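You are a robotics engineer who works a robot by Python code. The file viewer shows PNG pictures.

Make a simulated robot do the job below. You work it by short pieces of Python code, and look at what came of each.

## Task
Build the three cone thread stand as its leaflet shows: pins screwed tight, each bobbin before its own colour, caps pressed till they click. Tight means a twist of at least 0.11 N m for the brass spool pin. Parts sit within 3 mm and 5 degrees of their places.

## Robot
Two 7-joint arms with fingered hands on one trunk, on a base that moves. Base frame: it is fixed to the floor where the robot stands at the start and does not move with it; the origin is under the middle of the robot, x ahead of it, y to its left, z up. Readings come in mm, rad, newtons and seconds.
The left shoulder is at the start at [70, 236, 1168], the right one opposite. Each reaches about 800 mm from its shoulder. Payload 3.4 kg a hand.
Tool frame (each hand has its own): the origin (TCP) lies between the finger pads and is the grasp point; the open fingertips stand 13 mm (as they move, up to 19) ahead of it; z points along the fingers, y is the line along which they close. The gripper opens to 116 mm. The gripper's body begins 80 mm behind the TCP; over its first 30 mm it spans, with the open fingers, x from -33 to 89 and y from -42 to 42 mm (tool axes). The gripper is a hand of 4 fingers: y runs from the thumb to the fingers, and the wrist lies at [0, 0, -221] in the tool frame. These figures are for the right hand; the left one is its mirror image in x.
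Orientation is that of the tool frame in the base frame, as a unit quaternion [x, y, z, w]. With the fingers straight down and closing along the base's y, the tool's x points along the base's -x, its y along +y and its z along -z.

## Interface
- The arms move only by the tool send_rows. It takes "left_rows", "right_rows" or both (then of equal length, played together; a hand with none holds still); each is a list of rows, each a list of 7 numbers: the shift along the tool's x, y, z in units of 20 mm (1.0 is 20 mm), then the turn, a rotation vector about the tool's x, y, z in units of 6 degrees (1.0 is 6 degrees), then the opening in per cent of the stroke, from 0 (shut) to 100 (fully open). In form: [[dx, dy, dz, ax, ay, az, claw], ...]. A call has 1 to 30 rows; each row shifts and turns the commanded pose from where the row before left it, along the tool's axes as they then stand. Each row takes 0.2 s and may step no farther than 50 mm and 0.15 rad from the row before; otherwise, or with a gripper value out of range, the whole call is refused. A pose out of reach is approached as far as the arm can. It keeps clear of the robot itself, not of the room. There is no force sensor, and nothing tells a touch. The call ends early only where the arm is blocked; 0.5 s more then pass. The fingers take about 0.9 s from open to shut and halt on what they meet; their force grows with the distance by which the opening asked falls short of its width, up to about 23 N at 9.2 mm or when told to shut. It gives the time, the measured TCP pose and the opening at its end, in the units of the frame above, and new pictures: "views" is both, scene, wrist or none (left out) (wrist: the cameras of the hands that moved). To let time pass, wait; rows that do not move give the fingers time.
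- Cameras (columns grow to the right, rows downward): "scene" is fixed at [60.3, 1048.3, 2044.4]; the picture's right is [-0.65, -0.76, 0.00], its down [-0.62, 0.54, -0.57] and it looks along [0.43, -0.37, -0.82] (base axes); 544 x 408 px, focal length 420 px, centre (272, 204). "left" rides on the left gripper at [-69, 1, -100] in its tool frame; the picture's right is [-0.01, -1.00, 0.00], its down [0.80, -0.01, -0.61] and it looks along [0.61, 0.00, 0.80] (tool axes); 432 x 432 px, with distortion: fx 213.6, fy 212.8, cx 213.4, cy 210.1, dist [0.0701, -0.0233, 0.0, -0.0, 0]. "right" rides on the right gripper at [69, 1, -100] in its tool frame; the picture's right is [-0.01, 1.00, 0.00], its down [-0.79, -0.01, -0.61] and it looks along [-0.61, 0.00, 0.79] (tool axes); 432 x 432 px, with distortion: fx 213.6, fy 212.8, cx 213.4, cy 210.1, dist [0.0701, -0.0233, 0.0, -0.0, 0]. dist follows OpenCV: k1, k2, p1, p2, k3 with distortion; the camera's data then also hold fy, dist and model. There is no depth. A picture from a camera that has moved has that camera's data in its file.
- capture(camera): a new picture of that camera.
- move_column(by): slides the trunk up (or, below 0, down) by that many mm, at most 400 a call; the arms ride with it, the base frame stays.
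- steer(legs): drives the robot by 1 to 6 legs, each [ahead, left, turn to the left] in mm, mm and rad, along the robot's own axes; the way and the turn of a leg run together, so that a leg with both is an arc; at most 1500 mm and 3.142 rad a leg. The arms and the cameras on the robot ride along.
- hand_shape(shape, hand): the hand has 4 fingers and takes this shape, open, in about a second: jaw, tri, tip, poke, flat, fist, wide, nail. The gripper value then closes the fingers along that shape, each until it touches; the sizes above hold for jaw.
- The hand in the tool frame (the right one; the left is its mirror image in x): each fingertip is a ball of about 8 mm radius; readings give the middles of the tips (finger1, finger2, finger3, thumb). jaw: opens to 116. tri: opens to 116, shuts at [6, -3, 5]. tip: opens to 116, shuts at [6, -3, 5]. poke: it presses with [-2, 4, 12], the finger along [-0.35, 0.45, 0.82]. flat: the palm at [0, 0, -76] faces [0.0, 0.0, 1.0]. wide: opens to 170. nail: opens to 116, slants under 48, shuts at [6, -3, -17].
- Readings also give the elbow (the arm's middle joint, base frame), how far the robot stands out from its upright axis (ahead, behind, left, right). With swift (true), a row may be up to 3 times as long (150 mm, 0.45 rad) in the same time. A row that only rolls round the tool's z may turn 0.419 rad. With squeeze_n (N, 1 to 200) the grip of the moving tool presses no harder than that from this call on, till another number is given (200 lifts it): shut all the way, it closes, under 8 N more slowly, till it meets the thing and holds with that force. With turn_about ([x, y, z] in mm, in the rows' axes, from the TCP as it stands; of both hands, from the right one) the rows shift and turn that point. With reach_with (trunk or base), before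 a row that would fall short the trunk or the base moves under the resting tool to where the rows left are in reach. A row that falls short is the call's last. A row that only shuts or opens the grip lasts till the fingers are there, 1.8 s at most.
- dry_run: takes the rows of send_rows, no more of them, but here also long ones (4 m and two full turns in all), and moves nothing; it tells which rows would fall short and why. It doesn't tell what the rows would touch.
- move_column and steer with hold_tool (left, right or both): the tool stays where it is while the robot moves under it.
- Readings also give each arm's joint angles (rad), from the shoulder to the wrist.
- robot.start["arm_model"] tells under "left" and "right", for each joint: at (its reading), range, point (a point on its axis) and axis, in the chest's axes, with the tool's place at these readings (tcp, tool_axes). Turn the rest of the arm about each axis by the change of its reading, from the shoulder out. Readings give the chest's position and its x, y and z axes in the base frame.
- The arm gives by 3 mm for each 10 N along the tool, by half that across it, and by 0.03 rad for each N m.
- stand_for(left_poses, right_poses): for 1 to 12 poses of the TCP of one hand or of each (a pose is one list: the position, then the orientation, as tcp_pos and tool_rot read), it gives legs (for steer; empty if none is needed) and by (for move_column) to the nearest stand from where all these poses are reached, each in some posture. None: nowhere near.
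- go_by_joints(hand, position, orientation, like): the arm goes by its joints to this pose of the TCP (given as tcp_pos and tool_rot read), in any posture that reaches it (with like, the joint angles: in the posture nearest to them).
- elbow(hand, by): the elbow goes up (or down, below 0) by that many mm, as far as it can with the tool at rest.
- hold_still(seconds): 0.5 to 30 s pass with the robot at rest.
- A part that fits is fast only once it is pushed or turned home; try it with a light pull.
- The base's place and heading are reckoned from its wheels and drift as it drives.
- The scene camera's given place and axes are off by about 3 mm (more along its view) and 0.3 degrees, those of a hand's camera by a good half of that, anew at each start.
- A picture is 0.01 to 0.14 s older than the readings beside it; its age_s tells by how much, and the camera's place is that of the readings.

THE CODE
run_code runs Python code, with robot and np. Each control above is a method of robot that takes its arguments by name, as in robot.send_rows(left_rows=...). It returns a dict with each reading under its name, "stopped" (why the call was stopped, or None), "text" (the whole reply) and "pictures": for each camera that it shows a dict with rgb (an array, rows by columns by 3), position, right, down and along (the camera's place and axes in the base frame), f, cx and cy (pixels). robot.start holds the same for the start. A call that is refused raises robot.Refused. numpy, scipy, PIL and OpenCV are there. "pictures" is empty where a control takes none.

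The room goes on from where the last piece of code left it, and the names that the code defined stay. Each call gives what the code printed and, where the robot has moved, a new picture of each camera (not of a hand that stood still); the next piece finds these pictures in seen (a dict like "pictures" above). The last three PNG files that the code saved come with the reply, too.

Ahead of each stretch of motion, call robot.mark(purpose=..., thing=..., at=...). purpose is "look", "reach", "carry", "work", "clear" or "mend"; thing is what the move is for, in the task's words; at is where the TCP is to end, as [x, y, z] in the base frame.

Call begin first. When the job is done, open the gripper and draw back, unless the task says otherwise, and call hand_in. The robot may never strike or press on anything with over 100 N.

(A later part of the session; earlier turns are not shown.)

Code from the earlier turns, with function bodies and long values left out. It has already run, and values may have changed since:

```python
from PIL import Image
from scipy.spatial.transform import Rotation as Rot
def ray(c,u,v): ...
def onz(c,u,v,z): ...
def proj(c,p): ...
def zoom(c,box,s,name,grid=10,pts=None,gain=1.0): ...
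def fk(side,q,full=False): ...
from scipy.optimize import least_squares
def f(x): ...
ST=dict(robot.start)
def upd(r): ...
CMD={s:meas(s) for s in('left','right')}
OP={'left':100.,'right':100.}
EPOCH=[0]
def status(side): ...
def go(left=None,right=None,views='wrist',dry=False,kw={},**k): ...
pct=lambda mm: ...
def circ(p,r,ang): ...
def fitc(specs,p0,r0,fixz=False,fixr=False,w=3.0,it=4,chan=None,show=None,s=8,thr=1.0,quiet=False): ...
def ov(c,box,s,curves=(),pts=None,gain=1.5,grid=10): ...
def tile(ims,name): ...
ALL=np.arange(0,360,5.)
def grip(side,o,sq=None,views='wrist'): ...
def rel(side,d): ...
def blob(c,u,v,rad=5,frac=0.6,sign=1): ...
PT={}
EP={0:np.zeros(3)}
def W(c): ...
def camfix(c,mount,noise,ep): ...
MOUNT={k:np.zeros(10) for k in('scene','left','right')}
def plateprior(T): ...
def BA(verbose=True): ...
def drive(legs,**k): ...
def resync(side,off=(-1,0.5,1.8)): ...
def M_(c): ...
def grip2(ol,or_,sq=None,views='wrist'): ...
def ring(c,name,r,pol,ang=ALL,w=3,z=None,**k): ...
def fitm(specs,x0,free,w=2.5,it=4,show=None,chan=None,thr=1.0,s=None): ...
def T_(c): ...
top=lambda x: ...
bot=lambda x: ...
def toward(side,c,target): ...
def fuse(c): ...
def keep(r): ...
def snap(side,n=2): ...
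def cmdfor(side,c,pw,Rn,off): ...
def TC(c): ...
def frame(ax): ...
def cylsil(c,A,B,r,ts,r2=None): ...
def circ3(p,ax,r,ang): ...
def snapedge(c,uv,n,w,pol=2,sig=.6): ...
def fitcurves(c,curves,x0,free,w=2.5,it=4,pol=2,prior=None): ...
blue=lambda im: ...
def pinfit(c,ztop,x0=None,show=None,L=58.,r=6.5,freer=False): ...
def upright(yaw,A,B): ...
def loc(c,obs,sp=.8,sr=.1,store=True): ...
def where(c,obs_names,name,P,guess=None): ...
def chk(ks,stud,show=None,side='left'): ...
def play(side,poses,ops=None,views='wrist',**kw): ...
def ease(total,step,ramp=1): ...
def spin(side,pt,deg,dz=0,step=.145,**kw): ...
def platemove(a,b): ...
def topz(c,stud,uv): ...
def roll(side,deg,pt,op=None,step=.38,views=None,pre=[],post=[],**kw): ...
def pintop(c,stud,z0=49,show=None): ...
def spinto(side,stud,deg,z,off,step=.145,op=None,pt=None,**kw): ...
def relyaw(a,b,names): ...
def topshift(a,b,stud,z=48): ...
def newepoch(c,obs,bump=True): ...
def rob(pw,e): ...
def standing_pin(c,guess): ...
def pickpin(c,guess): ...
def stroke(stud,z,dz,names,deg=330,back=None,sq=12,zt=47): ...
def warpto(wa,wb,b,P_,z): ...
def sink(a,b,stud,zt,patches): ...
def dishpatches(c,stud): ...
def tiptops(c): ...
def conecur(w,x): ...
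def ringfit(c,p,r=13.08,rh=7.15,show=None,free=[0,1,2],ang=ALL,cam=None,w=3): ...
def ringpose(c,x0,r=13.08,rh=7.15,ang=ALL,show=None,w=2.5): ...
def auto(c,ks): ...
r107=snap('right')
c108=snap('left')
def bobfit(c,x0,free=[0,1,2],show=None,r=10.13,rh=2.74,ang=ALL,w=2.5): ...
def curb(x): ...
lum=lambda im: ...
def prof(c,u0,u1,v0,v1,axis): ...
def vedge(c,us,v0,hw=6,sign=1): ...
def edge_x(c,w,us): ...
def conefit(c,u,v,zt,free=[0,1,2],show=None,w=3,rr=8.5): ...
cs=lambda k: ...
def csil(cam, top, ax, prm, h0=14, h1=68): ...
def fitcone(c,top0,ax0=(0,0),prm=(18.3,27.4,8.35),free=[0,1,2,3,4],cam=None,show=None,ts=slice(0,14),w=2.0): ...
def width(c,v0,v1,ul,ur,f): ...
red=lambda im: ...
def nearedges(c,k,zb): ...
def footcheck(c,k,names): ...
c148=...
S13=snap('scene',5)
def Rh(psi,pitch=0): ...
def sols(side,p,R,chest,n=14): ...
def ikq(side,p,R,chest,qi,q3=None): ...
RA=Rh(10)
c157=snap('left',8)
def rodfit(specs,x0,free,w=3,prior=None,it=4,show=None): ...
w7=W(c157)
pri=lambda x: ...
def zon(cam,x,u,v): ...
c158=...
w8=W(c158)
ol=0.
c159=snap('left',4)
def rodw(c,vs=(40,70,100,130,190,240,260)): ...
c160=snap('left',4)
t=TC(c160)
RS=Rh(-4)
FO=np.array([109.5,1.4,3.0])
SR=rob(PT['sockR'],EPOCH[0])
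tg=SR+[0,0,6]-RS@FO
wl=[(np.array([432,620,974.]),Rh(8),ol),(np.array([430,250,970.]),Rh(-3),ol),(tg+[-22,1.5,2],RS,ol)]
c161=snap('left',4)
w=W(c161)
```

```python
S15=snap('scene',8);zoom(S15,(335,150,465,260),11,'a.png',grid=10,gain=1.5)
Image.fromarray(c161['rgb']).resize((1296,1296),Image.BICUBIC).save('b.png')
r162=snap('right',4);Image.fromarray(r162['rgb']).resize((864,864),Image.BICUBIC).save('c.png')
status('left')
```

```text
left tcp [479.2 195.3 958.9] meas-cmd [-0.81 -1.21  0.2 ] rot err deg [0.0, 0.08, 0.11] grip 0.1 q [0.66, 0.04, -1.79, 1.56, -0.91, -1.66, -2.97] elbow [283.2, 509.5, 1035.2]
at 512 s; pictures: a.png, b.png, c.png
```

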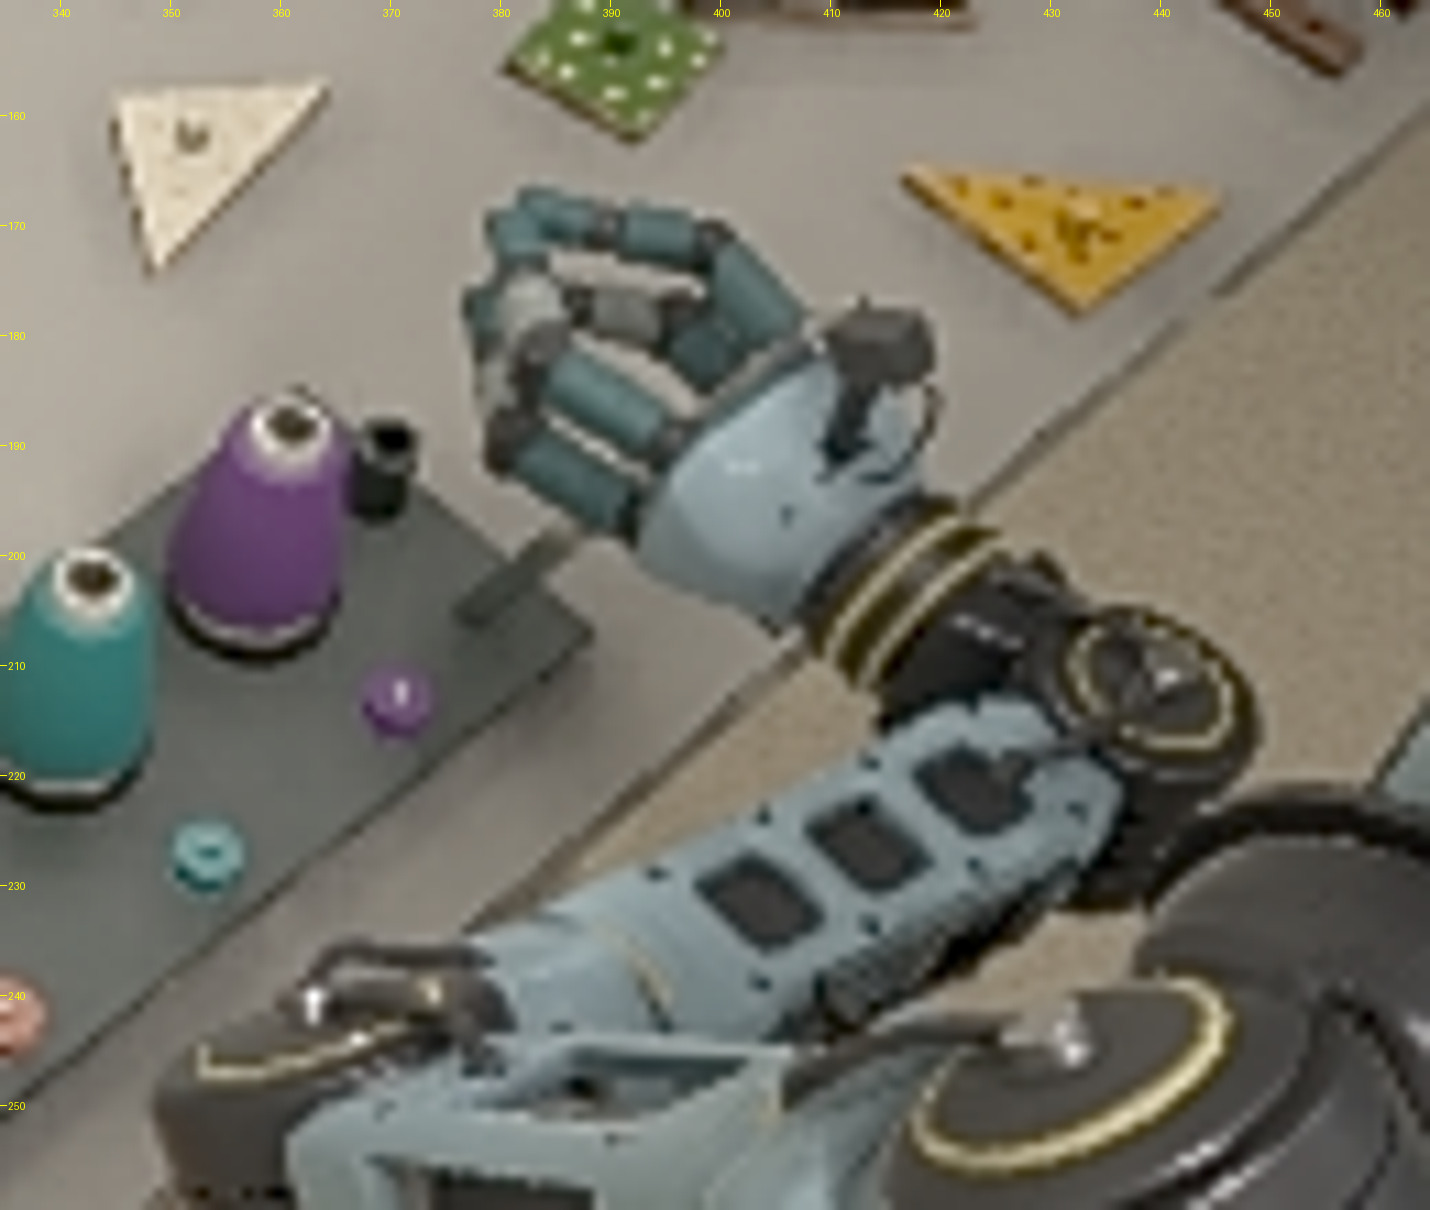

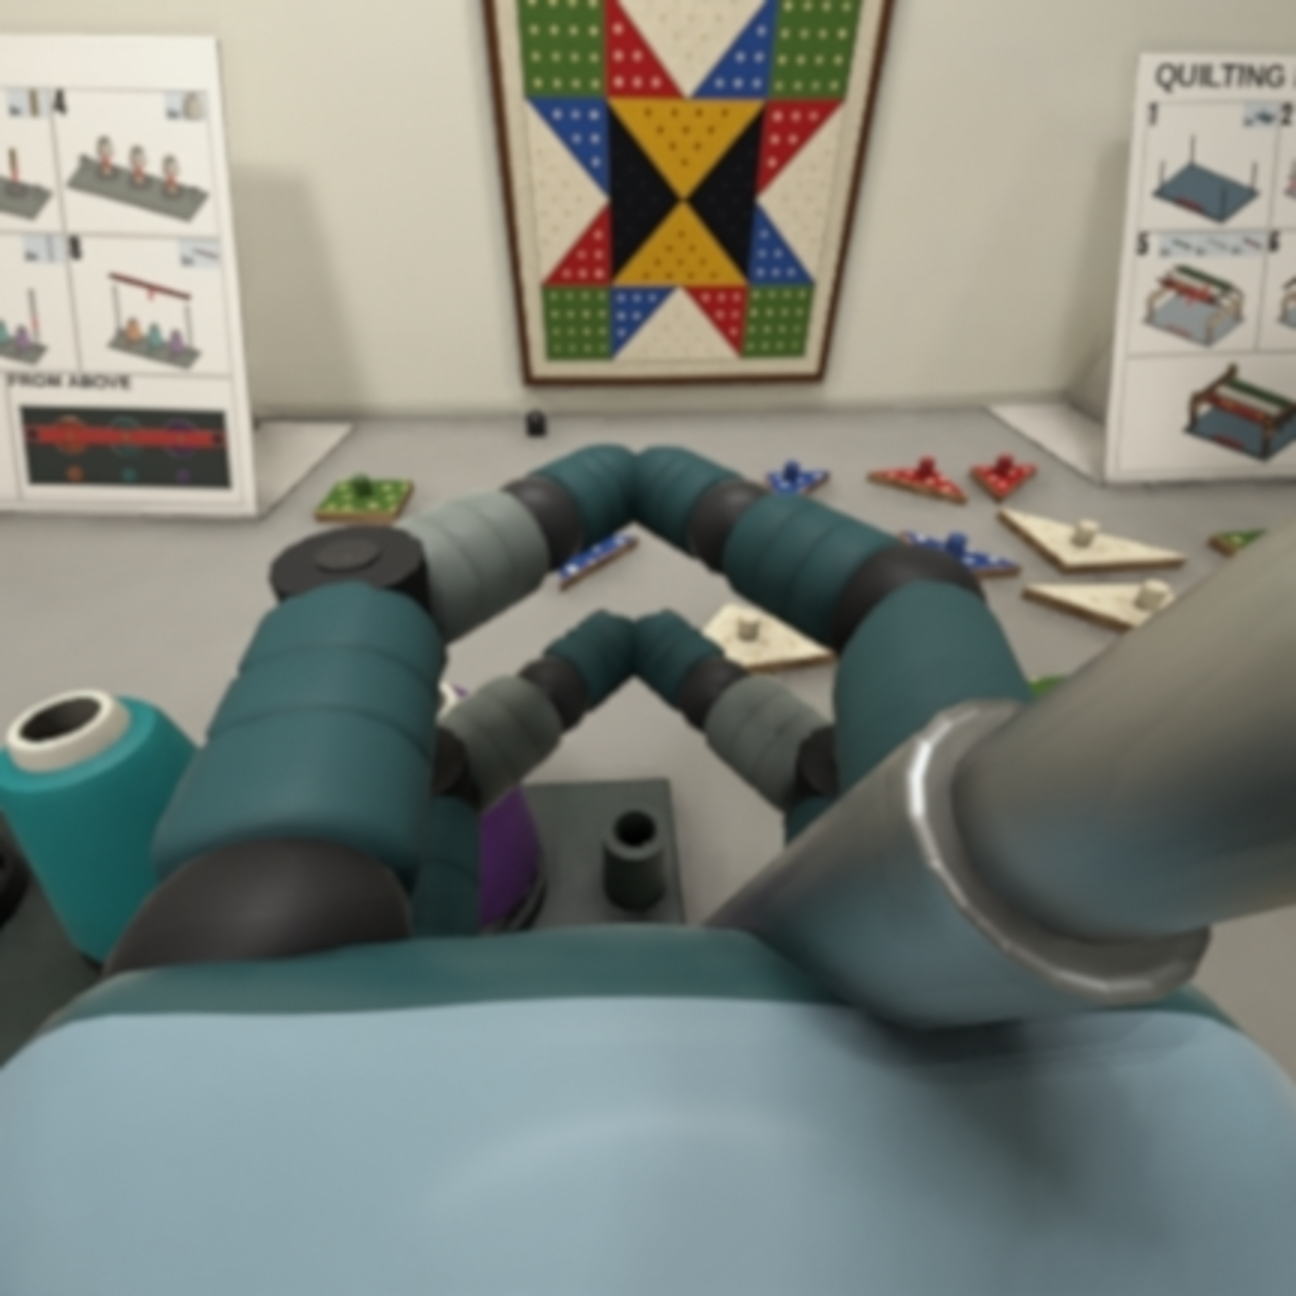

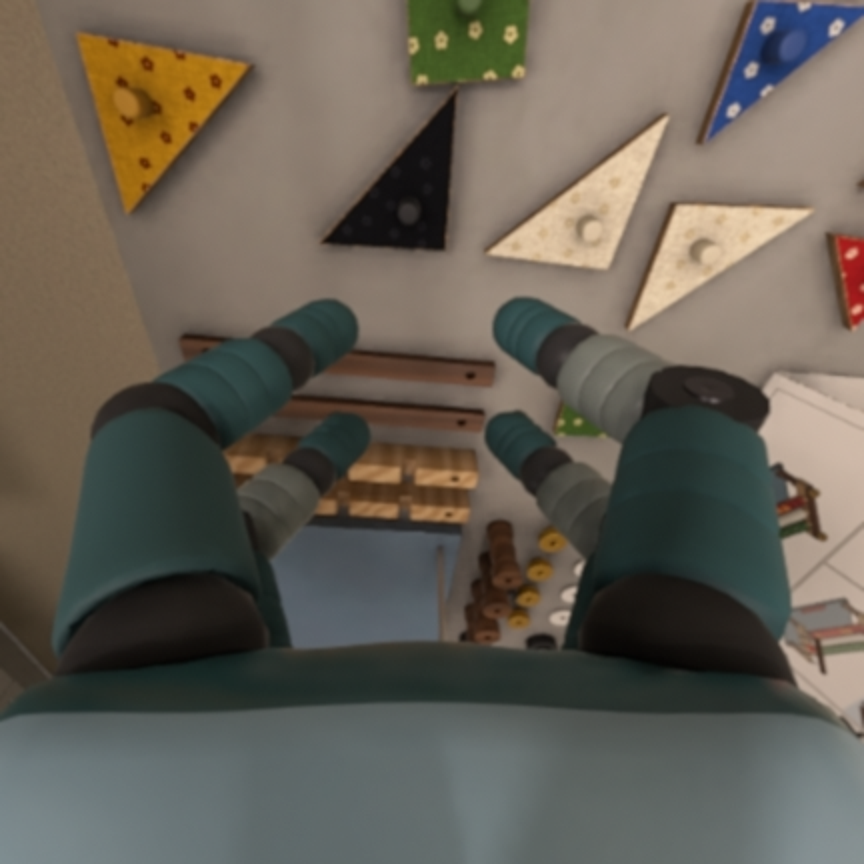

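```python
Sw=W(S15)
# scene camera's offset on known plate features
def sblob(S,k,sign): 
    u,v=proj(W(S),PT[k]);return np.array(blob(S,u-1,v+.8,4,.6,sign))-[u,v]
print('scene offsets',[(k,np.round(sblob(S15,k,-1),2),np.round(sblob(S13,k,-1),2)) for k in('sockL','sockR')])
so=(sblob(S15,'sockL',-1)+sblob(S15,'sockR',-1))/2
foot=onz(Sw,377.0-so[0],204.9-so[1],812);print('foot',foot)
t=TC(c161);w=W(c161)
# shoulder ring in the hand picture
pts=np.array([[1018,705],[960,708],[922,745],[912,800],[925,870],[965,925],[1040,975],[1120,1000],[1185,985],[1210,935]])/3-.33
def f(x):
    ax=np.array([x[3],x[4],1.]);ax/=np.linalg.norm(ax);uv=proj(w,circ3(x[:3],ax,6,np.arange(0,360,1.)))
    a=(x[:3]-foot);return np.r_[[np.linalg.norm(uv-p,axis=1).min() for p in pts],20*(a/np.linalg.norm(a)-ax)]
o_,d_=ray(w,355,283);r_=least_squares(f,np.r_[o_+d_*30,-.3,-.15],diff_step=1e-4);shd=r_.x[:3];print('shoulder',shd,np.round(r_.fun,1),'len',np.linalg.norm(shd-foot))
ax=(shd-foot)/np.linalg.norm(shd-foot);print('axis',ax,np.degrees(np.arccos(ax[2])))
for s in(60,110,130,150,170,190,198,218): print(s,np.round(foot+ax*s,1),np.round(w['R'].T@(foot+ax*s-w['tcp']),1),np.round(proj(Sw,foot+ax*s)+so,1))
print(proj(w,PT['sockR']+[-10.5,0,-31]),proj(w,PT['sockR']))
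print(w['tcp'],c161['tcp'],EP[8])
```

```text
scene offsets [('sockL', array([-0.88,  1.18]), array([-0.92,  1.15])), ('sockR', array([-0.69,  0.63]), array([-0.67,  0.57]))]
foot [455.34 206.94 812.  ]
shoulder [ 393.42  185.22 1003.23] [ 0.   0.8  0.7  1.1  1.5  1.2  1.4  0.8  1.   0.3  0.4 -0.5  0.1] len 202.17846570769132
axis [-0.31 -0.11  0.95] 18.939956558513085
60 [437.  200.5 868.8] [ 89.6   1.  -41.8] [385.8 197.9]
110 [421.6 195.1 916. ] [ 42.3  -5.4 -56.9] [393.5 191.6]
130 [415.5 193.  935. ] [ 23.4  -7.9 -62.9] [396.8 189. ]
150 [409.4 190.8 953.9] [  4.5 -10.4 -68.9] [400.1 186.3]
170 [403.3 188.7 972.8] [-14.4 -13.  -74.9] [403.5 183.5]
190 [397.1 186.5 991.7] [-33.3 -15.5 -80.9] [407.  180.7]
198 [394.7 185.7 999.3] [-40.9 -16.5 -83.3] [408.5 179.6]
218 [ 388.6  183.5 1018.2] [-59.8 -19.1 -89.3] [412.1 176.6]
[211.2  307.03] [210.62 280.09]
[478.81 196.76 958.25] [478.69 196.78 958.25] [-0.15  0.04  0.15]
at 512 s; pictures: none, as the robot has not moved
```

```python
u,v=blob(c161,20,239.5,14,.5,-1);print('teal top',(u,v),proj(w,[507.5,344,898.6]))
x=fitc([(w,ALL,1)],onz(w,211,275.8,841.2),6.8,fixz=True,w=2)
print('cap1',proj(w,[987.1,263,806]),blob(c161,178.5,141,5,.5,-1))
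print('cap1 in 157/158',proj(w7,[987.1,263,806]),blob(c157,386.5,145,5,.5,-1),proj(w8,[987.1,263,806]),blob(c158,422.5,133.5,5,.5,-1))
w60=W(c160);print('sockL in 160',proj(w60,PT['sockL']))
ov(c160,(365,255,432,325),12,[proj(w60,circ(PT['sockL'],r_,ALL)) for r_ in(7,11)],gain=2,grid=5).save('a.png')
c=robot.capture(camera='left')['pictures']['left'];print({k:c[k] for k in c if k!='rgb'});print({k:c161[k] for k in('position','right','down','along')},MOUNT['left'])
```

```text
teal top (19.338411095974887, 239.54521711969318) [ 20.34 245.95]
circle [510.21, 195.43, 841.2, 6.81] rms px 0.11 n 72
cap1 [177.35 142.75] (178.27094564982912, 141.22895330222417)
cap1 in 157/158 [385.95 146.44] (385.98197878472274, 145.07256994478607) [422.75 134.98] (421.50465717484354, 134.07333055305003)
sockL in 160 [427.87 286.37]
{'position': array([ 378.6,  205.8, 1026.8]), 'right': array([-0.07, -1.  ,  0.01]), 'down': array([-0.61,  0.03, -0.79]), 'along': array([ 0.79, -0.06, -0.61]), 'f': 213.6, 'cx': 213.4, 'cy': 210.1, 'fy': 212.8, 'dist': array([ 0.07, -0.02,  0.  , -0.  ,  0.  ]), 'model': 'radial', 'age_s': 0.027}
{'position': array([ 379.11,  204.32, 1027.45]), 'right': array([-0.07, -1.  ,  0.01]), 'down': array([-0.61,  0.03, -0.79]), 'along': array([ 0.79, -0.06, -0.61])} [ 0.48  1.55 -0.36  0.01 -0.14  0.13  0.37 -0.92  0.08 -0.08]
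at 512 s; pictures: a.png
```

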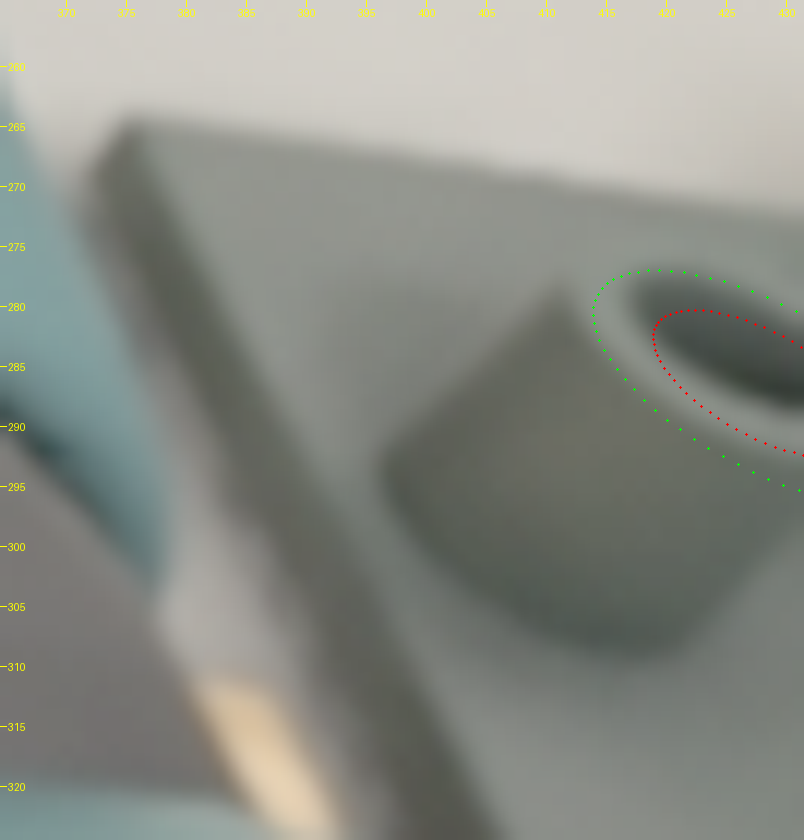

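```python
import copy
MOUNT0=copy.deepcopy(MOUNT);PT0=copy.deepcopy(PT)
w=W(c161);x=fitc([(w,ALL,1)],onz(w,211,275.8,841.2),6.8,fixz=True,w=2,quiet=True);uR=proj(w,x[:3])
x=fitc([(w,ALL,1)],onz(w,19.3,239.5,898.6),8.2,fixz=True,w=3,quiet=True);uT=proj(w,x[:3])
x=fitc([(w60,np.arange(20,200,5),1)],onz(w60,426,283.3,841.2),6.8,fixz=True,fixr=True,w=2,quiet=True);uL=proj(w60,x[:3])
LO=[(c161,PT['sockR'],uR,.3),(c161,np.array([507.3,344,898.6]),uT,.8),(c160,PT['sockL'],uL,.7),(c161,np.array([987.1,263,806]),[178.3,141.2],.7),(c157,np.array([987.1,263,806]),[386,145.1],.9),(c158,np.array([987.1,263,806]),[421.5,134.1],.9)]
def mnt(side,D):
    mo=MOUNT0[side].copy();mo[:3]+=-D*np.array([0,-.608,.794]);return mo
def f(y):
    r=[]
    for c,p,uv,s in LO:
        n=np.r_[y[1:4],0,0,0] if c is c161 else np.zeros(6)
        r+=list((proj(camfix(c,mnt('left',y[0]),n,EP[8]),p+[0,0,y[0]])-uv)/s)
    return np.r_[r,y[1:4]/.7]
r_=least_squares(f,np.zeros(4));print(r_.x,np.round(r_.fun,1));print(MOUNT0['right'],MOUNT0['scene'])
```

```text
[ 2.83  0.24  0.34 -0.76] [-0.5 -0.5  0.9  1.6  2.7 -0.8 -1.2 -0.1 -0.2  0.1  1.2 -0.7  0.3  0.5 -1.1]
[ 0.12 -0.34  2.31 -0.07 -0.01  0.05  0.36 -0.39 -0.   -0.09] [-0.32  1.57 -1.87 -0.33  0.08  0.01  0.    0.    0.    0.  ]
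at 512 s; pictures: none, as the robot has not moved
```

```python
DZ=2.8
for s in('left','right'): MOUNT[s]=mnt(s,DZ)
A=np.stack([S15['right'],S15['down'],S15['along']],1);MOUNT['scene']=MOUNT0['scene'].copy();MOUNT['scene'][:3]+=A.T@np.array([0,0,DZ])
for k in PT: PT[k]=PT0[k]+[0,0,DZ]
w7=W(c157);w8=W(c158);w48=W(c148);w60=W(c160)
x=fitm([(w48,np.arange(-30,90,6),1,lambda x:(x[:3],x[3])),(w8,np.arange(125,256,6),1,lambda x:(x[:3],x[3])),(w7,np.arange(125,256,6),1,lambda x:(x[:3],x[3]))],[442,702,845,7],[0,1,2,3],w=2.5)
xA=rodfit([(c157,w7,np.arange(850,1005,5),[0,1]),(c148,w48,np.arange(865,930,4),[0,1])],[442,701.5,0,0,5.8],[0,1,3],w=2)
print('A top',zon(w7,xA,211,82.3),'sh',zon(w7,xA,211,112),'collar',zon(w7,xA,211,250.5),'rack',zon(w7,xA,211,265))
for c in(c158,c159): w_=W(c);print('mast in tool',w_['R'].T@(np.array([xA[0],xA[1],926])-w_['tcp']),w_['R'].T@(np.array([x[0],x[1],926])-w_['tcp']));rodw(c)
rodw(c160)
t=TC(c160)
for zz in(0,1.5,3):
    o_,d_=ray(t,210.5,303.7);print(zz,o_+d_*(zz-6-o_[2])/d_[2])
ims=[]
for c,tps in((r107,([-19,24.8,5],[19,24.8,5])),(c108,([-19,25.2,5],[19,25.2,5]))):
    t=TC(c)
    for tp in tps:
        d=np.array(tp)-t['position'];uv=proj(t,circ3(np.array(tp,float),d,8,ALL));lo=uv.min(0).astype(int)-10;hi=uv.max(0).astype(int)+10
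        ims.append(ov(c,(lo[0],lo[1],hi[0],hi[1]),400/max(hi-lo),[uv],gain=2))
tile(ims,'a.png')
```

```text
fit [441.74, 701.95, 843.51, 7.53] rms 0.4 n 64
rod [442.67 701.32] tilt [ 0.   -0.08] r 5.8 rms 0.27
A top 1034.4000000000533 sh 1013.6000000000486 collar 842.8000000000097 rack 812.7000000000029
mast in tool [-0.81 -1.13  4.96] [-0.81 -0.34  4.16]
v,x,y,dw [(40, -69, -0.1, -0.04), (70, -59, -0.16, -0.42), (100, -48, -0.16, -0.65), (130, -35, -0.08, -0.58), (190, 0, -0.08, -0.41), (240, 42, 0.01, -0.16), (260, 64, -0.1, -0.41)]
mast in tool [-1.08  0.13  3.32] [-1.08  0.92  2.52]
v,x,y,dw [(40, -69, 0.8, 0.88), (70, -59, 0.89, 0.48), (100, -48, 0.87, 0.57), (130, -35, 0.89, 0.34), (190, 0, 0.97, -0.03), (240, 42, 1.21, 0.92), (260, 64, 1.13, 0.23)]
v,x,y,dw [(40, -69, 0.97, 0.54), (70, -59, 0.62, 2.24), (100, -48, 1.0, 0.27), (130, -35, 1.0, 0.54), (190, 0, 1.07, -0.09), (240, 42, 1.35, 0.88), (260, 64, 1.36, 0.31)]
0 [107.05   1.06  -6.  ]
1.5 [109.73   1.07  -4.5 ]
3 [112.4    1.08  -3.  ]
at 512 s; pictures: a.png
```

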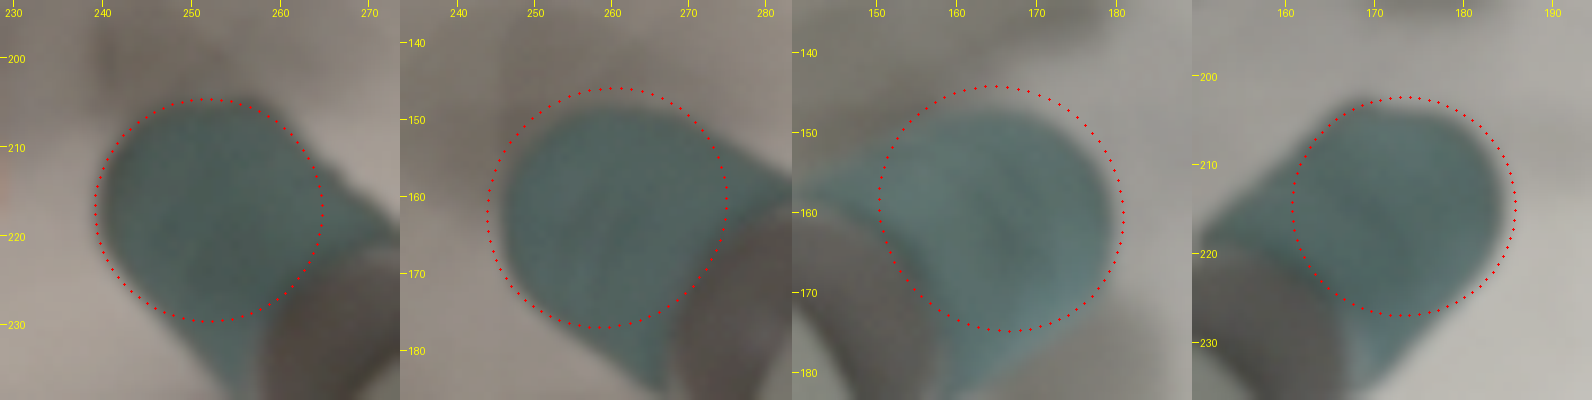

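```python
robot.mark(purpose='mend',thing='mast',at=[440,200,872])
r=upd(robot.hand_shape(shape='nail',hand='right'));OP['right']=100.
grip('right',pct(12),sq=8);r163=snap('right',3);print(r163['tips'],ST['right_grip_width'])
ov(r163,(130,130,300,300),6.5,gain=1.9).save('a.png')
print(ST['left_grip_width'],ST['left_fingertips'])
```

```text
right tcp [ 571.5 -119.9  984.7] meas-cmd [ 2.2  1.  -1.7] rot err deg [0.16, 0.01, 0.09] grip 12.2 q [1.44, 1.08, -1.53, 1.37, 1.52, -1.48, 0.18] elbow [271.2, -173.5, 1237.2]
[[ 18.9  13.7 -17.9]
 [-19.4  13.6 -18.8]
 [-18.9 -12.9 -17.7]
 [ 18.9 -13.  -17.9]] 12.2
0.1 [[-18.8, 4.5, 2.9], [18.6, 5.7, 3.8], [18.7, -3.7, 4.2], [-17.2, -4.4, 4.2]]
at 515 s; pictures: scene, right, left, a.png
```

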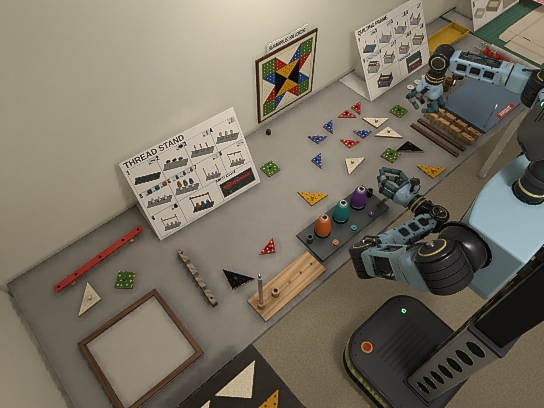

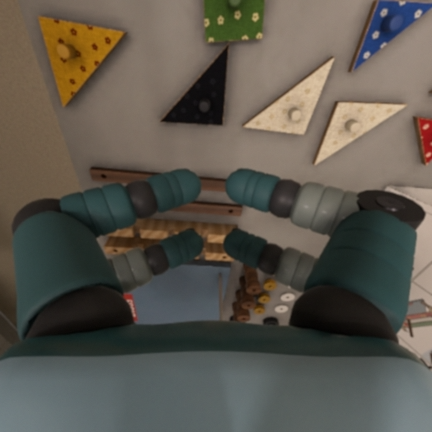

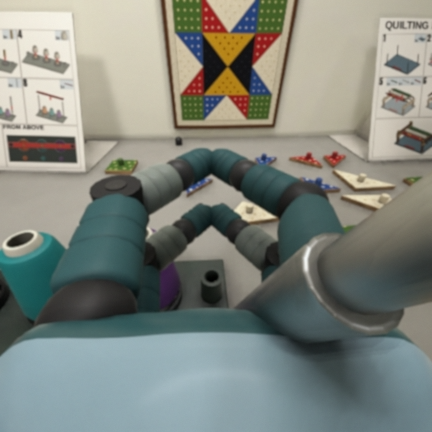

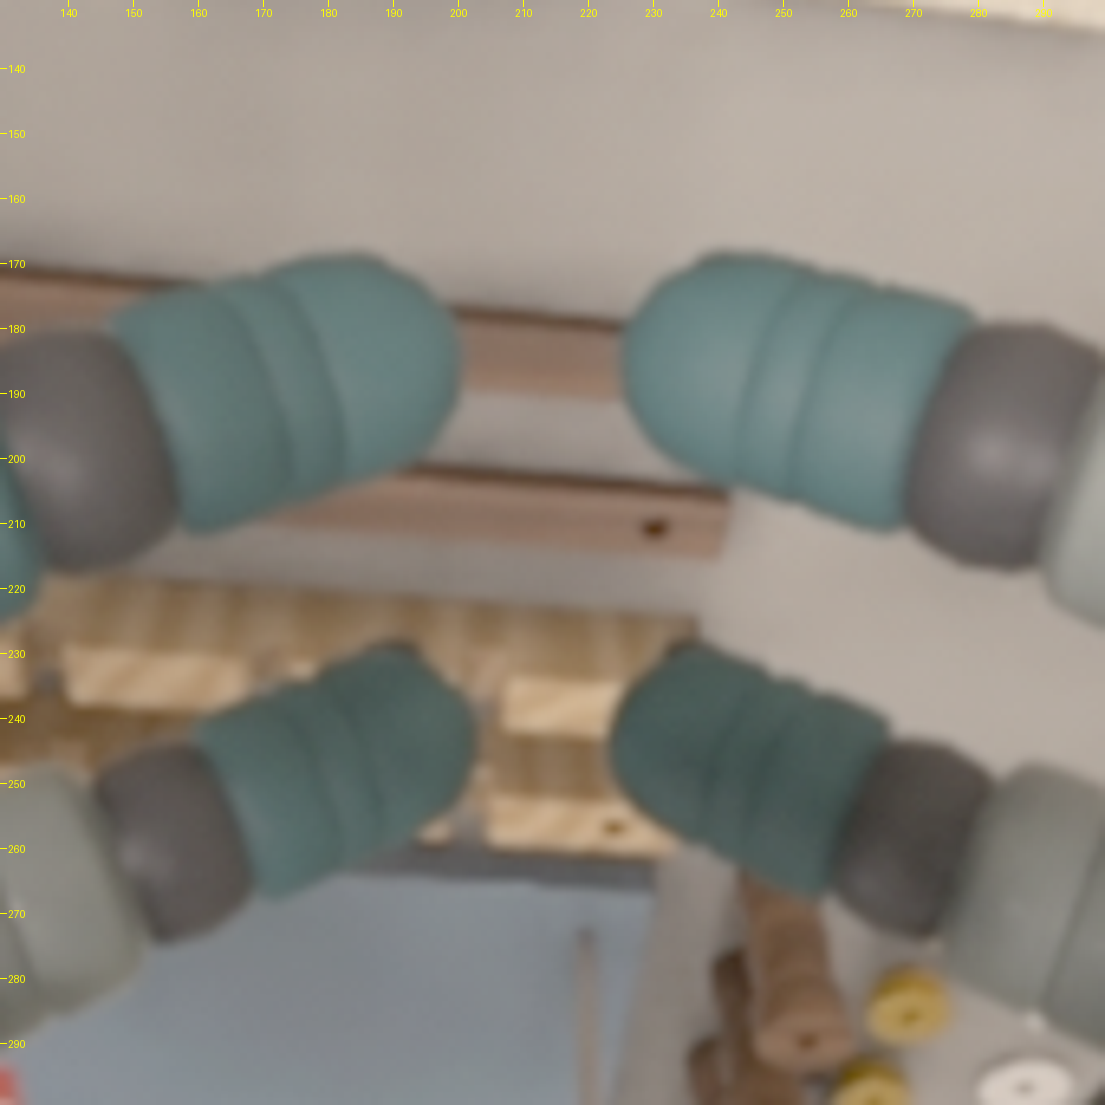

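```python
def Rr(psi,up=(0,0,1)):
    "right hand level, camera up, tool x along 'up'"
    x=np.array(up,float);x/=np.linalg.norm(x);a=np.radians(psi);z=np.array([np.cos(a),np.sin(a),0]);z-=x*(z@x);z/=np.linalg.norm(z);return np.stack([x,np.cross(z,x),z],1)
ch=np.array(ST['chest position']);print(ch)
foot=onz(W(S15),377.0-so[0],204.9-so[1],815);print(foot)
up=np.array([-23,-9,180.]);up/=np.linalg.norm(up);Rp=Rr(50,up);pp=np.array([455.3,207,813])+up*70-Rp[:,2]*6
qr=np.array(ST['right_joint angles']);print(qr)
pre=pp-Rp[:,2]*85+[0,0,12]
for nm,p,R_ in(('pre',pre,Rp),('pick',pp,Rp),('sock up',np.array([502,192,918.]),Rr(50)),('sock',np.array([502,192,883.]),Rr(50))):
    for qi in(np.array([.3,.8,-1.5,1.7,1.2,1.0,1.8]),np.array([.3,.8,-1.5,1.7,-1.8,-1.0,-1.2])):
        for q3 in(-1.7,-1.3):
            q,e_=ikq('right',p,R_,ch,qi,q3);print(nm,np.round(q,2),round(e_,1),np.round(fk('right',q,True)[2][3]+ch))
```

```text
[  53.   286.8 1255. ]
[455.28 207.08 815.  ]
[ 1.44  1.08 -1.53  1.37  1.52 -1.48  0.18]
pre [ 0.41  1.1  -1.7   1.69  0.88  1.09  1.29] 0.0 [ 178. -181. 1115.]
pre [ 0.1   1.08 -1.3   1.69  0.69  0.99  1.4 ] 0.0 [ 143. -180. 1104.]
pre [ 0.41  1.1  -1.7   1.69 -2.26 -1.08 -1.85] 0.0 [ 178. -181. 1115.]
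pre [ 0.1   1.08 -1.3   1.69 -2.45 -0.99 -1.74] 0.0 [ 143. -180. 1104.]
pick [ 0.52  0.9  -1.7   1.62  1.    0.95  1.24] 0.0 [ 214. -148. 1087.]
pick [ 0.22  0.89 -1.3   1.62  0.73  0.82  1.38] 0.0 [ 171. -146. 1067.]
pick [ 0.52  0.9  -1.7   1.62 -2.14 -0.95 -1.9 ] 0.0 [ 214. -148. 1087.]
pick [ 0.22  0.89 -1.3   1.62 -2.41 -0.82 -1.76] 0.0 [ 171. -146. 1067.]
sock up [ 0.72  0.99 -1.7   1.75  1.13  0.69  1.34] 0.0 [ 232. -164. 1122.]
sock up [ 0.4   0.98 -1.3   1.75  0.85  0.56  1.49] 0.0 [ 196. -163. 1096.]
sock up [ 0.72  0.99 -1.7   1.75 -2.02 -0.69 -1.81] 0.0 [ 232. -164. 1122.]
sock up [ 0.4   0.98 -1.3   1.75 -2.29 -0.56 -1.66] 0.0 [ 196. -163. 1096.]
sock [ 0.67  0.91 -1.7   1.6   1.06  0.76  1.39] 0.0 [ 236. -149. 1103.]
sock [ 0.37  0.89 -1.3   1.6   0.76  0.62  1.55] 0.0 [ 197. -147. 1078.]
sock [ 0.67  0.91 -1.7   1.6  -2.08 -0.76 -1.75] 0.0 [ 236. -149. 1103.]
sock [ 0.37  0.89 -1.3   1.6  -2.39 -0.62 -1.59] 0.0 [ 197. -147. 1077.]
at 515 s; pictures: none, as the robot has not moved
```

```python
resync('left',(0,0,0));CMD['left']=(CMD['left'][0],RS);resync('right',(0,0,0))
r=upd(robot.hand_shape(shape='jaw',hand='right'));OP['right']=100.
pl=rel('left',(34,11,7))
robot.mark(purpose='mend',thing='mast',at=[float(a) for a in pl])
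r=go(left=[(pl,RS,0.)],right=[(CMD['right'][0],CMD['right'][1],pct(30))],v=5)
c164=snap('left',3);S16=snap('scene',6);zoom(S16,(335,150,445,240),11,'a.png',grid=10,gain=1.5)
qi=np.array([.3,.8,-1.5,1.7,1.2,1.0,1.8]);q1,_=ikq('right',pre+[0,0,15],Rp,ch,qi,-1.6);qr=np.array(ST['right_joint angles'])
for s in np.linspace(0,1,11):
    Tq,A,pts=fk('right',qr+(q1-qr)*s,True);print(round(s,1),np.round(Tq+ch),'z',np.round(A[:,2],2),'cam',np.round(Tq+ch+A@[80,0,-100]),'wr',np.round(pts[5]+ch),'elb',np.round(pts[3]+ch))
```

```text
left tcp [514.  208.6 964.6] meas-cmd [ 0.7  2.2 -1.3] rot err deg [0.0, 0.08, 0.27] grip 0.1 q [0.71, 0.09, -1.75, 1.57, -0.87, -1.58, -2.96] elbow [296.6, 521.4, 1042.6]
right tcp [ 571.5 -120.   984.7] meas-cmd [ 0.  -0.1  0. ] rot err deg [0.16, 0.01, 0.0] grip 29.1 q [1.44, 1.08, -1.53, 1.37, 1.52, -1.48, 0.18] elbow [271.2, -173.5, 1237.2]
0.0 [ 572. -121.  989.] z [ 0.  0. -1.] cam [ 563.  -42. 1089.] wr [ 571. -121. 1210.] elb [ 273. -179. 1236.]
0.1 [ 592. -108.  941.] z [ 0.15  0.02 -0.99] cam [ 574.  -30. 1041.] wr [ 559. -112. 1160.] elb [ 268. -180. 1220.]
0.2 [605. -89. 900.] z [ 0.29  0.06 -0.96] cam [ 577.  -16. 1001.] wr [ 542. -103. 1112.] elb [ 262. -181. 1204.]
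0.3 [610. -64. 866.] z [ 0.41  0.14 -0.9 ] cam [571.   1. 969.] wr [ 519.  -94. 1066.] elb [ 255. -182. 1189.]
0.4 [605. -34. 841.] z [ 0.51  0.23 -0.83] cam [555.  20. 947.] wr [ 491.  -86. 1024.] elb [ 245. -183. 1176.]
0.5 [589.   1. 825.] z [ 0.59  0.35 -0.73] cam [530.  38. 932.] wr [459. -77. 986.] elb [ 235. -184. 1163.]
0.6 [564.  37. 819.] z [ 0.64  0.48 -0.6 ] cam [497.  54. 927.] wr [422. -68. 953.] elb [ 223. -185. 1152.]
0.7 [529.  72. 824.] z [ 0.66  0.6  -0.45] cam [456.  65. 929.] wr [382. -60. 924.] elb [ 210. -185. 1142.]
0.8 [487. 102. 839.] z [ 0.66  0.69 -0.28] cam [411.  69. 938.] wr [340. -52. 901.] elb [ 196. -186. 1134.]
0.9 [439. 123. 865.] z [ 0.65  0.75 -0.09] cam [364.  66. 951.] wr [295. -44. 884.] elb [ 182. -187. 1128.]
1.0 [389. 134. 899.] z [0.63 0.77 0.12] cam [316.  53. 966.] wr [249. -36. 872.] elb [ 167. -188. 1123.]
at 519 s; pictures: scene, right, left, a.png
```

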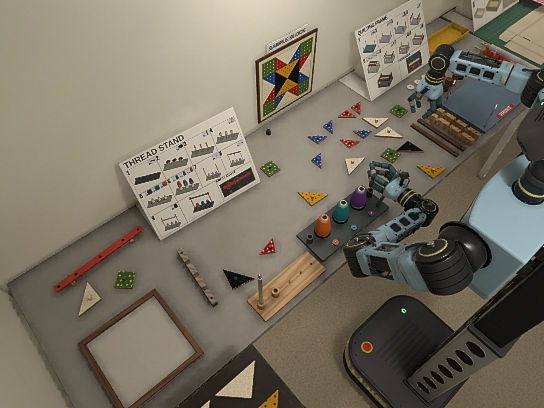

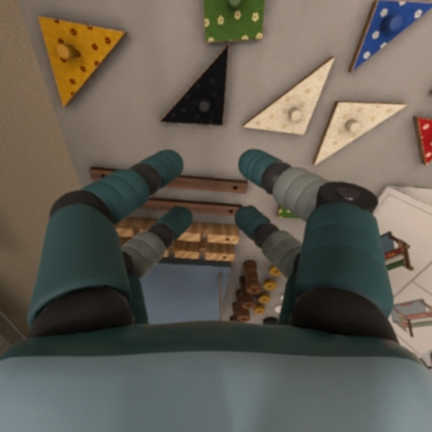

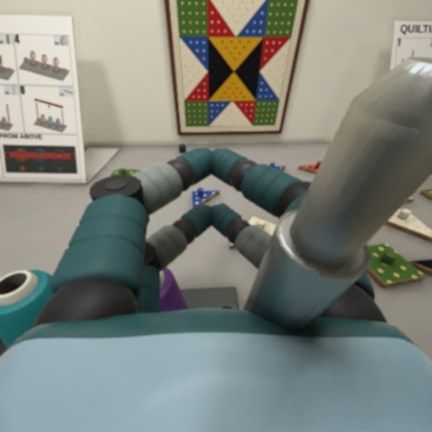

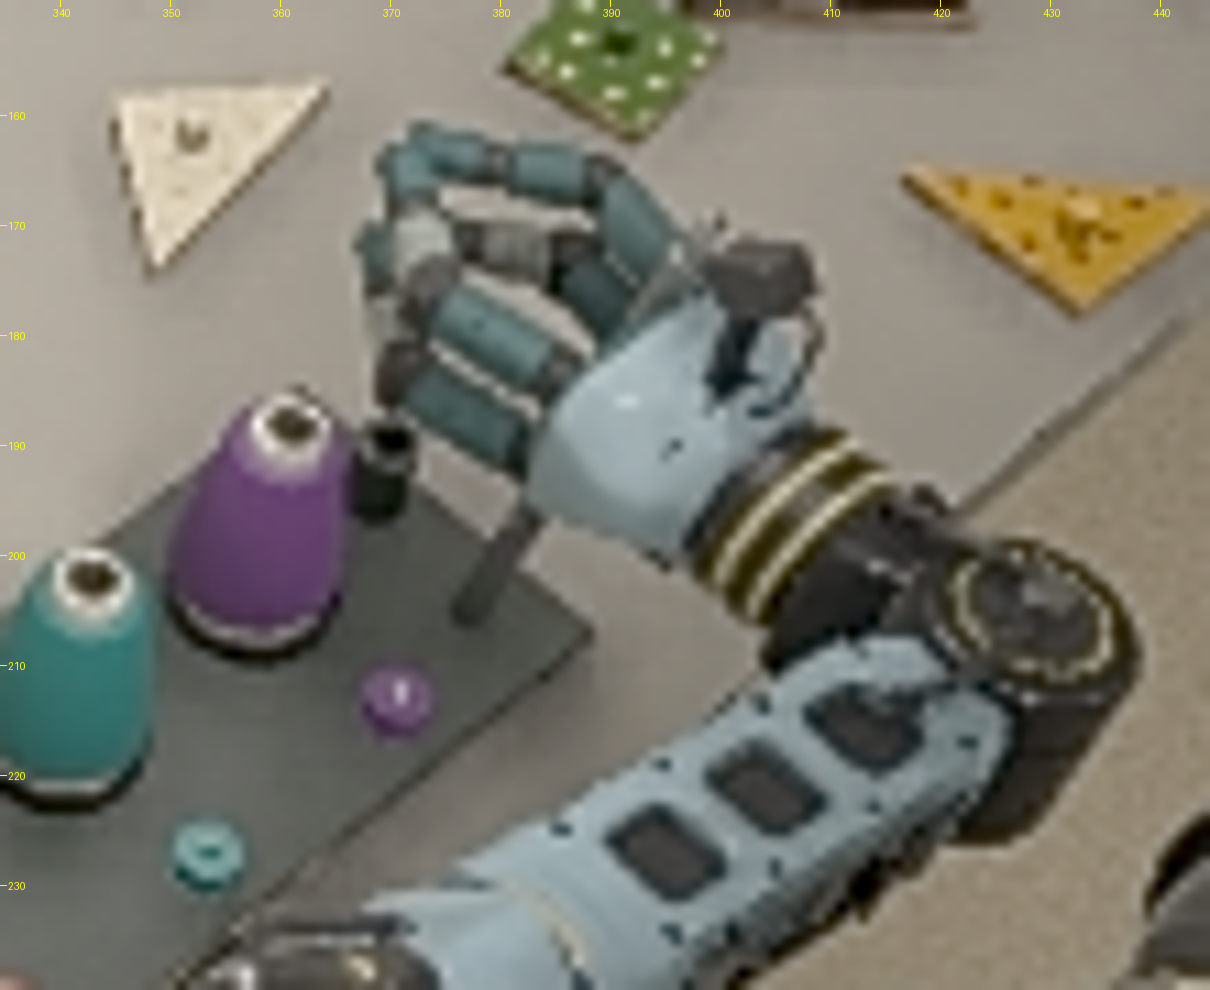

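```python
ch=np.array(ST['chest position']);pm=np.array([375,70,985.])
q1,e_=ikq('right',pm,Rp,ch,qi,-1.6);print(q1,e_)
for s in np.linspace(0,1,11):
    Tq,A,pts=fk('right',qr+(q1-qr)*s,True);print(round(s,1),np.round(Tq+ch),'z',np.round(A[:,2],2),'cam',np.round(Tq+ch+A@[80,0,-100]),'wr',np.round(pts[5]+ch),'elb',np.round(pts[3]+ch))
w=W(c164)
pts=np.array([[296,211],[283,219],[279,235],[286,255],[305,270],[330,279],[355,275],[368,259]],float)
def f(x):
    ax=np.array([x[3],x[4],1.]);ax/=np.linalg.norm(ax);uv=proj(w,circ3(x[:3],ax,6,np.arange(0,360,1.)))
    a=(x[:3]-np.r_[foot[:2],812.8]);return np.r_[[np.linalg.norm(uv-p,axis=1).min() for p in pts],20*(a/np.linalg.norm(a)-ax)]
o_,d_=ray(w,323,245);r_=least_squares(f,np.r_[o_+d_*32,-.15,-.05],diff_step=1e-4);shd=r_.x[:3];FT=np.r_[foot[:2],812.8];print('shoulder',shd,np.round(r_.fun,1),'len',np.linalg.norm(shd-FT))
up=(shd-FT)/np.linalg.norm(shd-FT);print(up,np.degrees(np.arccos(up[2])))
```

```text
[ 0.4   1.53 -1.6   2.05  0.8   1.07  1.42] 0.0002270029031999933
0.0 [ 572. -121.  989.] z [ 0.  0. -1.] cam [ 563.  -42. 1089.] wr [ 571. -121. 1210.] elb [ 273. -179. 1236.]
0.1 [ 587. -119.  945.] z [ 0.16  0.01 -0.99] cam [ 570.  -40. 1045.] wr [ 552. -121. 1164.] elb [ 260. -186. 1223.]
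0.2 [ 596. -111.  911.] z [ 0.31  0.04 -0.95] cam [ 568.  -35. 1011.] wr [ 528. -121. 1121.] elb [ 246. -192. 1212.]
0.3 [597. -96. 886.] z [ 0.44  0.11 -0.89] cam [558. -28. 987.] wr [ 499. -119. 1083.] elb [ 230. -198. 1203.]
0.4 [589. -75. 870.] z [ 0.55  0.2  -0.81] cam [540. -18. 973.] wr [ 467. -118. 1049.] elb [ 215. -203. 1198.]
0.5 [572. -48. 863.] z [ 0.63  0.31 -0.71] cam [512.  -7. 969.] wr [ 432. -116. 1020.] elb [ 199. -208. 1195.]
0.6 [546. -18. 867.] z [ 0.69  0.43 -0.59] cam [477.   3. 973.] wr [ 394. -114.  997.] elb [ 184. -212. 1195.]
0.7 [511.  11. 882.] z [ 0.71  0.55 -0.44] cam [436.   9. 986.] wr [ 354. -111.  979.] elb [ 169. -215. 1197.]
0.8 [470.  38. 907.] z [ 0.7   0.66 -0.27] cam [ 392.   10. 1004.] wr [ 314. -108.  967.] elb [ 156. -219. 1202.]
0.9 [423.  59. 942.] z [ 0.67  0.73 -0.08] cam [ 346.    3. 1027.] wr [ 274. -104.  960.] elb [ 145. -221. 1210.]
1.0 [375.  70. 985.] z [0.63 0.77 0.12] cam [ 302.  -11. 1052.] wr [235. -99. 959.] elb [ 135. -223. 1218.]
shoulder [ 431.41  198.34 1010.15] [ 0.5  0.2  0.8  1.   0.3  0.3  0.9  0.4  1.1 -1.   0.1] len 198.97676387838519
[-0.12 -0.04  0.99] 7.339281394576659
at 519 s; pictures: none, as the robot has not moved
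```

```python
Rp=Rr(50,up)
try:
    r=upd(robot.go_by_joints(hand='right',position=[float(a) for a in pm],orientation=[float(a) for a in Rot.from_matrix(Rp).as_quat()],like=[float(a) for a in q1]))
    print(r['stopped'],r['t']);CMD['right']=(pm,Rp);status('right');status('left');r165=snap('right',3)
    Image.fromarray(r165['rgb']).resize((1080,1080),Image.BICUBIC).save('a.png')
except robot.Refused as e: print('refused',e)
```

```text
None 522.5
right tcp [375.4  69.3 984.8] meas-cmd [ 0.4 -0.7 -0.2] rot err deg [0.16, -0.0, 0.14] grip 30.6 q [0.41, 1.54, -1.61, 2.05, 0.8, 1.07, 1.44] elbow [128.3, -219.6, 1220.9]
left tcp [513.9 208.6 964.7] meas-cmd [ 0.6  2.2 -1.2] rot err deg [0.0, 0.08, 0.11] grip 0.1 q [0.71, 0.08, -1.75, 1.56, -0.87, -1.58, -2.96] elbow [295.9, 520.4, 1043.4]
at 523 s; pictures: scene, right, a.png
```

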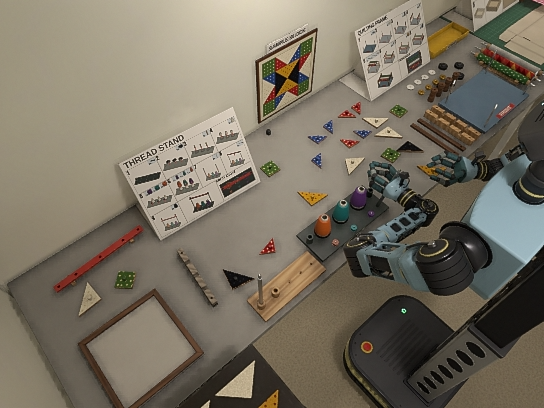

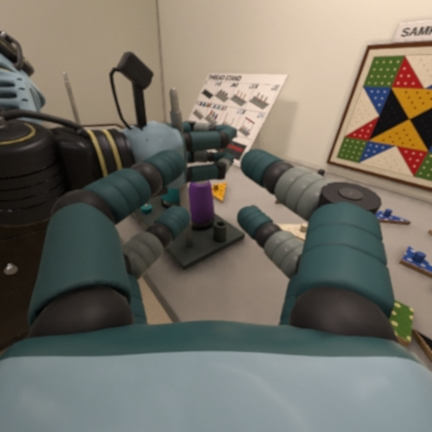

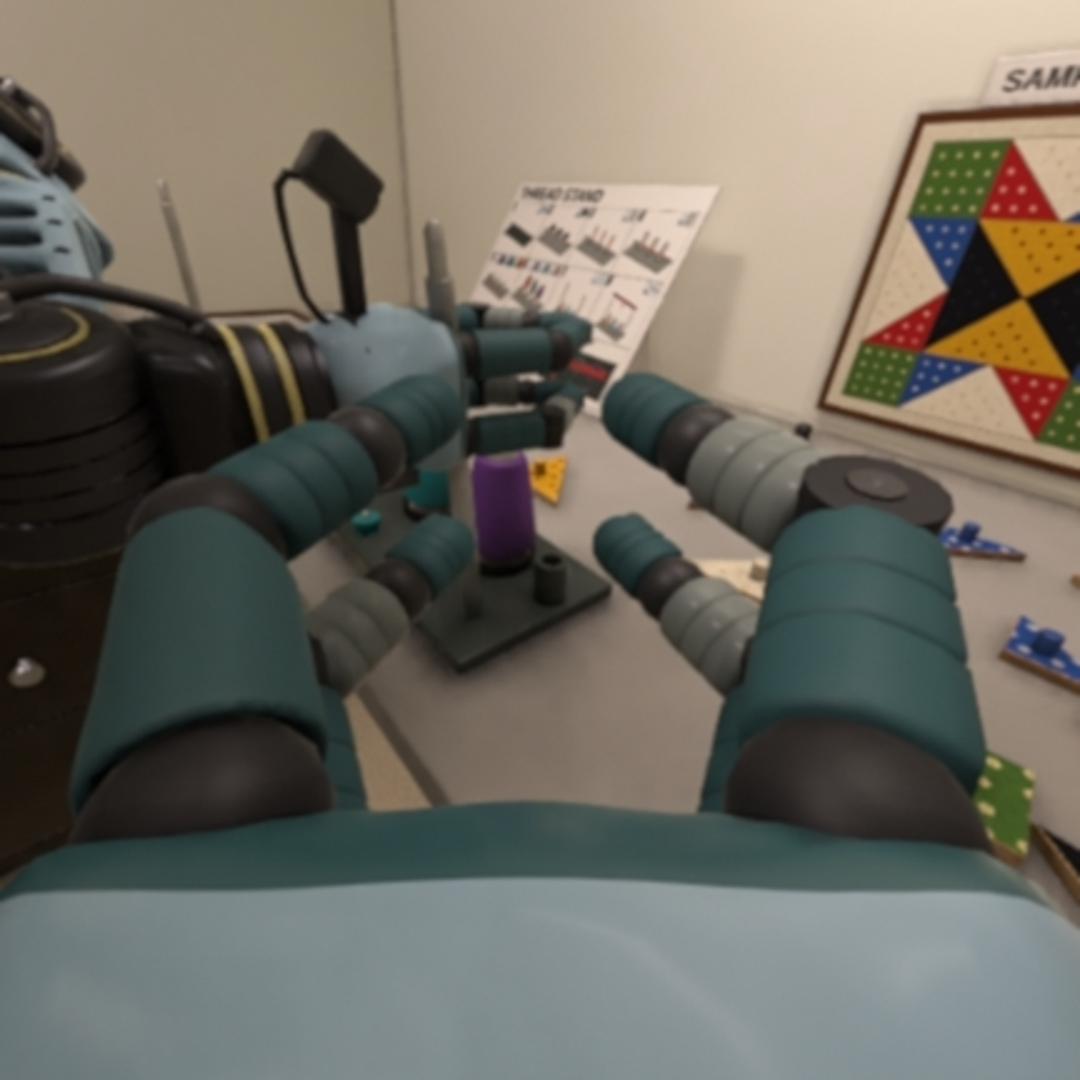

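```python
w=W(r165);print(proj(w,FT),proj(w,shd),proj(w,FT+up*221.7),proj(w,PT['sockR']))
pg=rob(FT+up*70,EPOCH[0])-Rp@np.array([0,0.3,6.0]);print(pg)
wr=[(pg-Rp[:,2]*110+[0,0,22],Rp,pct(30)),(pg-Rp[:,2]*40,Rp,pct(30))]
r=go(right=wr+[(pg,Rp,pct(30))],dry=True)
if 'short' not in r['text']:
    robot.mark(purpose='mend',thing='mast',at=[float(a) for a in pg])
    r=go(right=wr,v=22,blend=25)
    r166=snap('right',4);w=W(r166)
    ov(r166,(110,60,320,325),4.5,[np.vstack(cylsil(w,FT,shd,6,np.linspace(0,1,30))),proj(w,circ(PT['sockR'],7,ALL)),proj(w,circ(FT,5,ALL))],gain=1.8).save('a.png')
```

```text
[190.73 245.71] [175.79 112.21] [172.77  86.28] [219.86 222.57]
[442.75 199.7  881.54]
8 rows
every row is in reach
right fingertips at the last pose, as now bent (base frame): [[461.0, 187.0, 902.0], [465.0, 189.0, 865.0], [430.0, 218.0, 862.0], [426.0, 217.0, 899.0]]
right tcp [416.5 169.9 877.7] meas-cmd [-0.91  0.84  0.58] rot err deg [0.19, -0.07, 0.1] grip 30.6 q [0.38, 1.01, -1.57, 1.68, 0.87, 0.96, 1.3] elbow [180.7, -161.2, 1092.5]
at 525 s; pictures: scene, right, a.png
```

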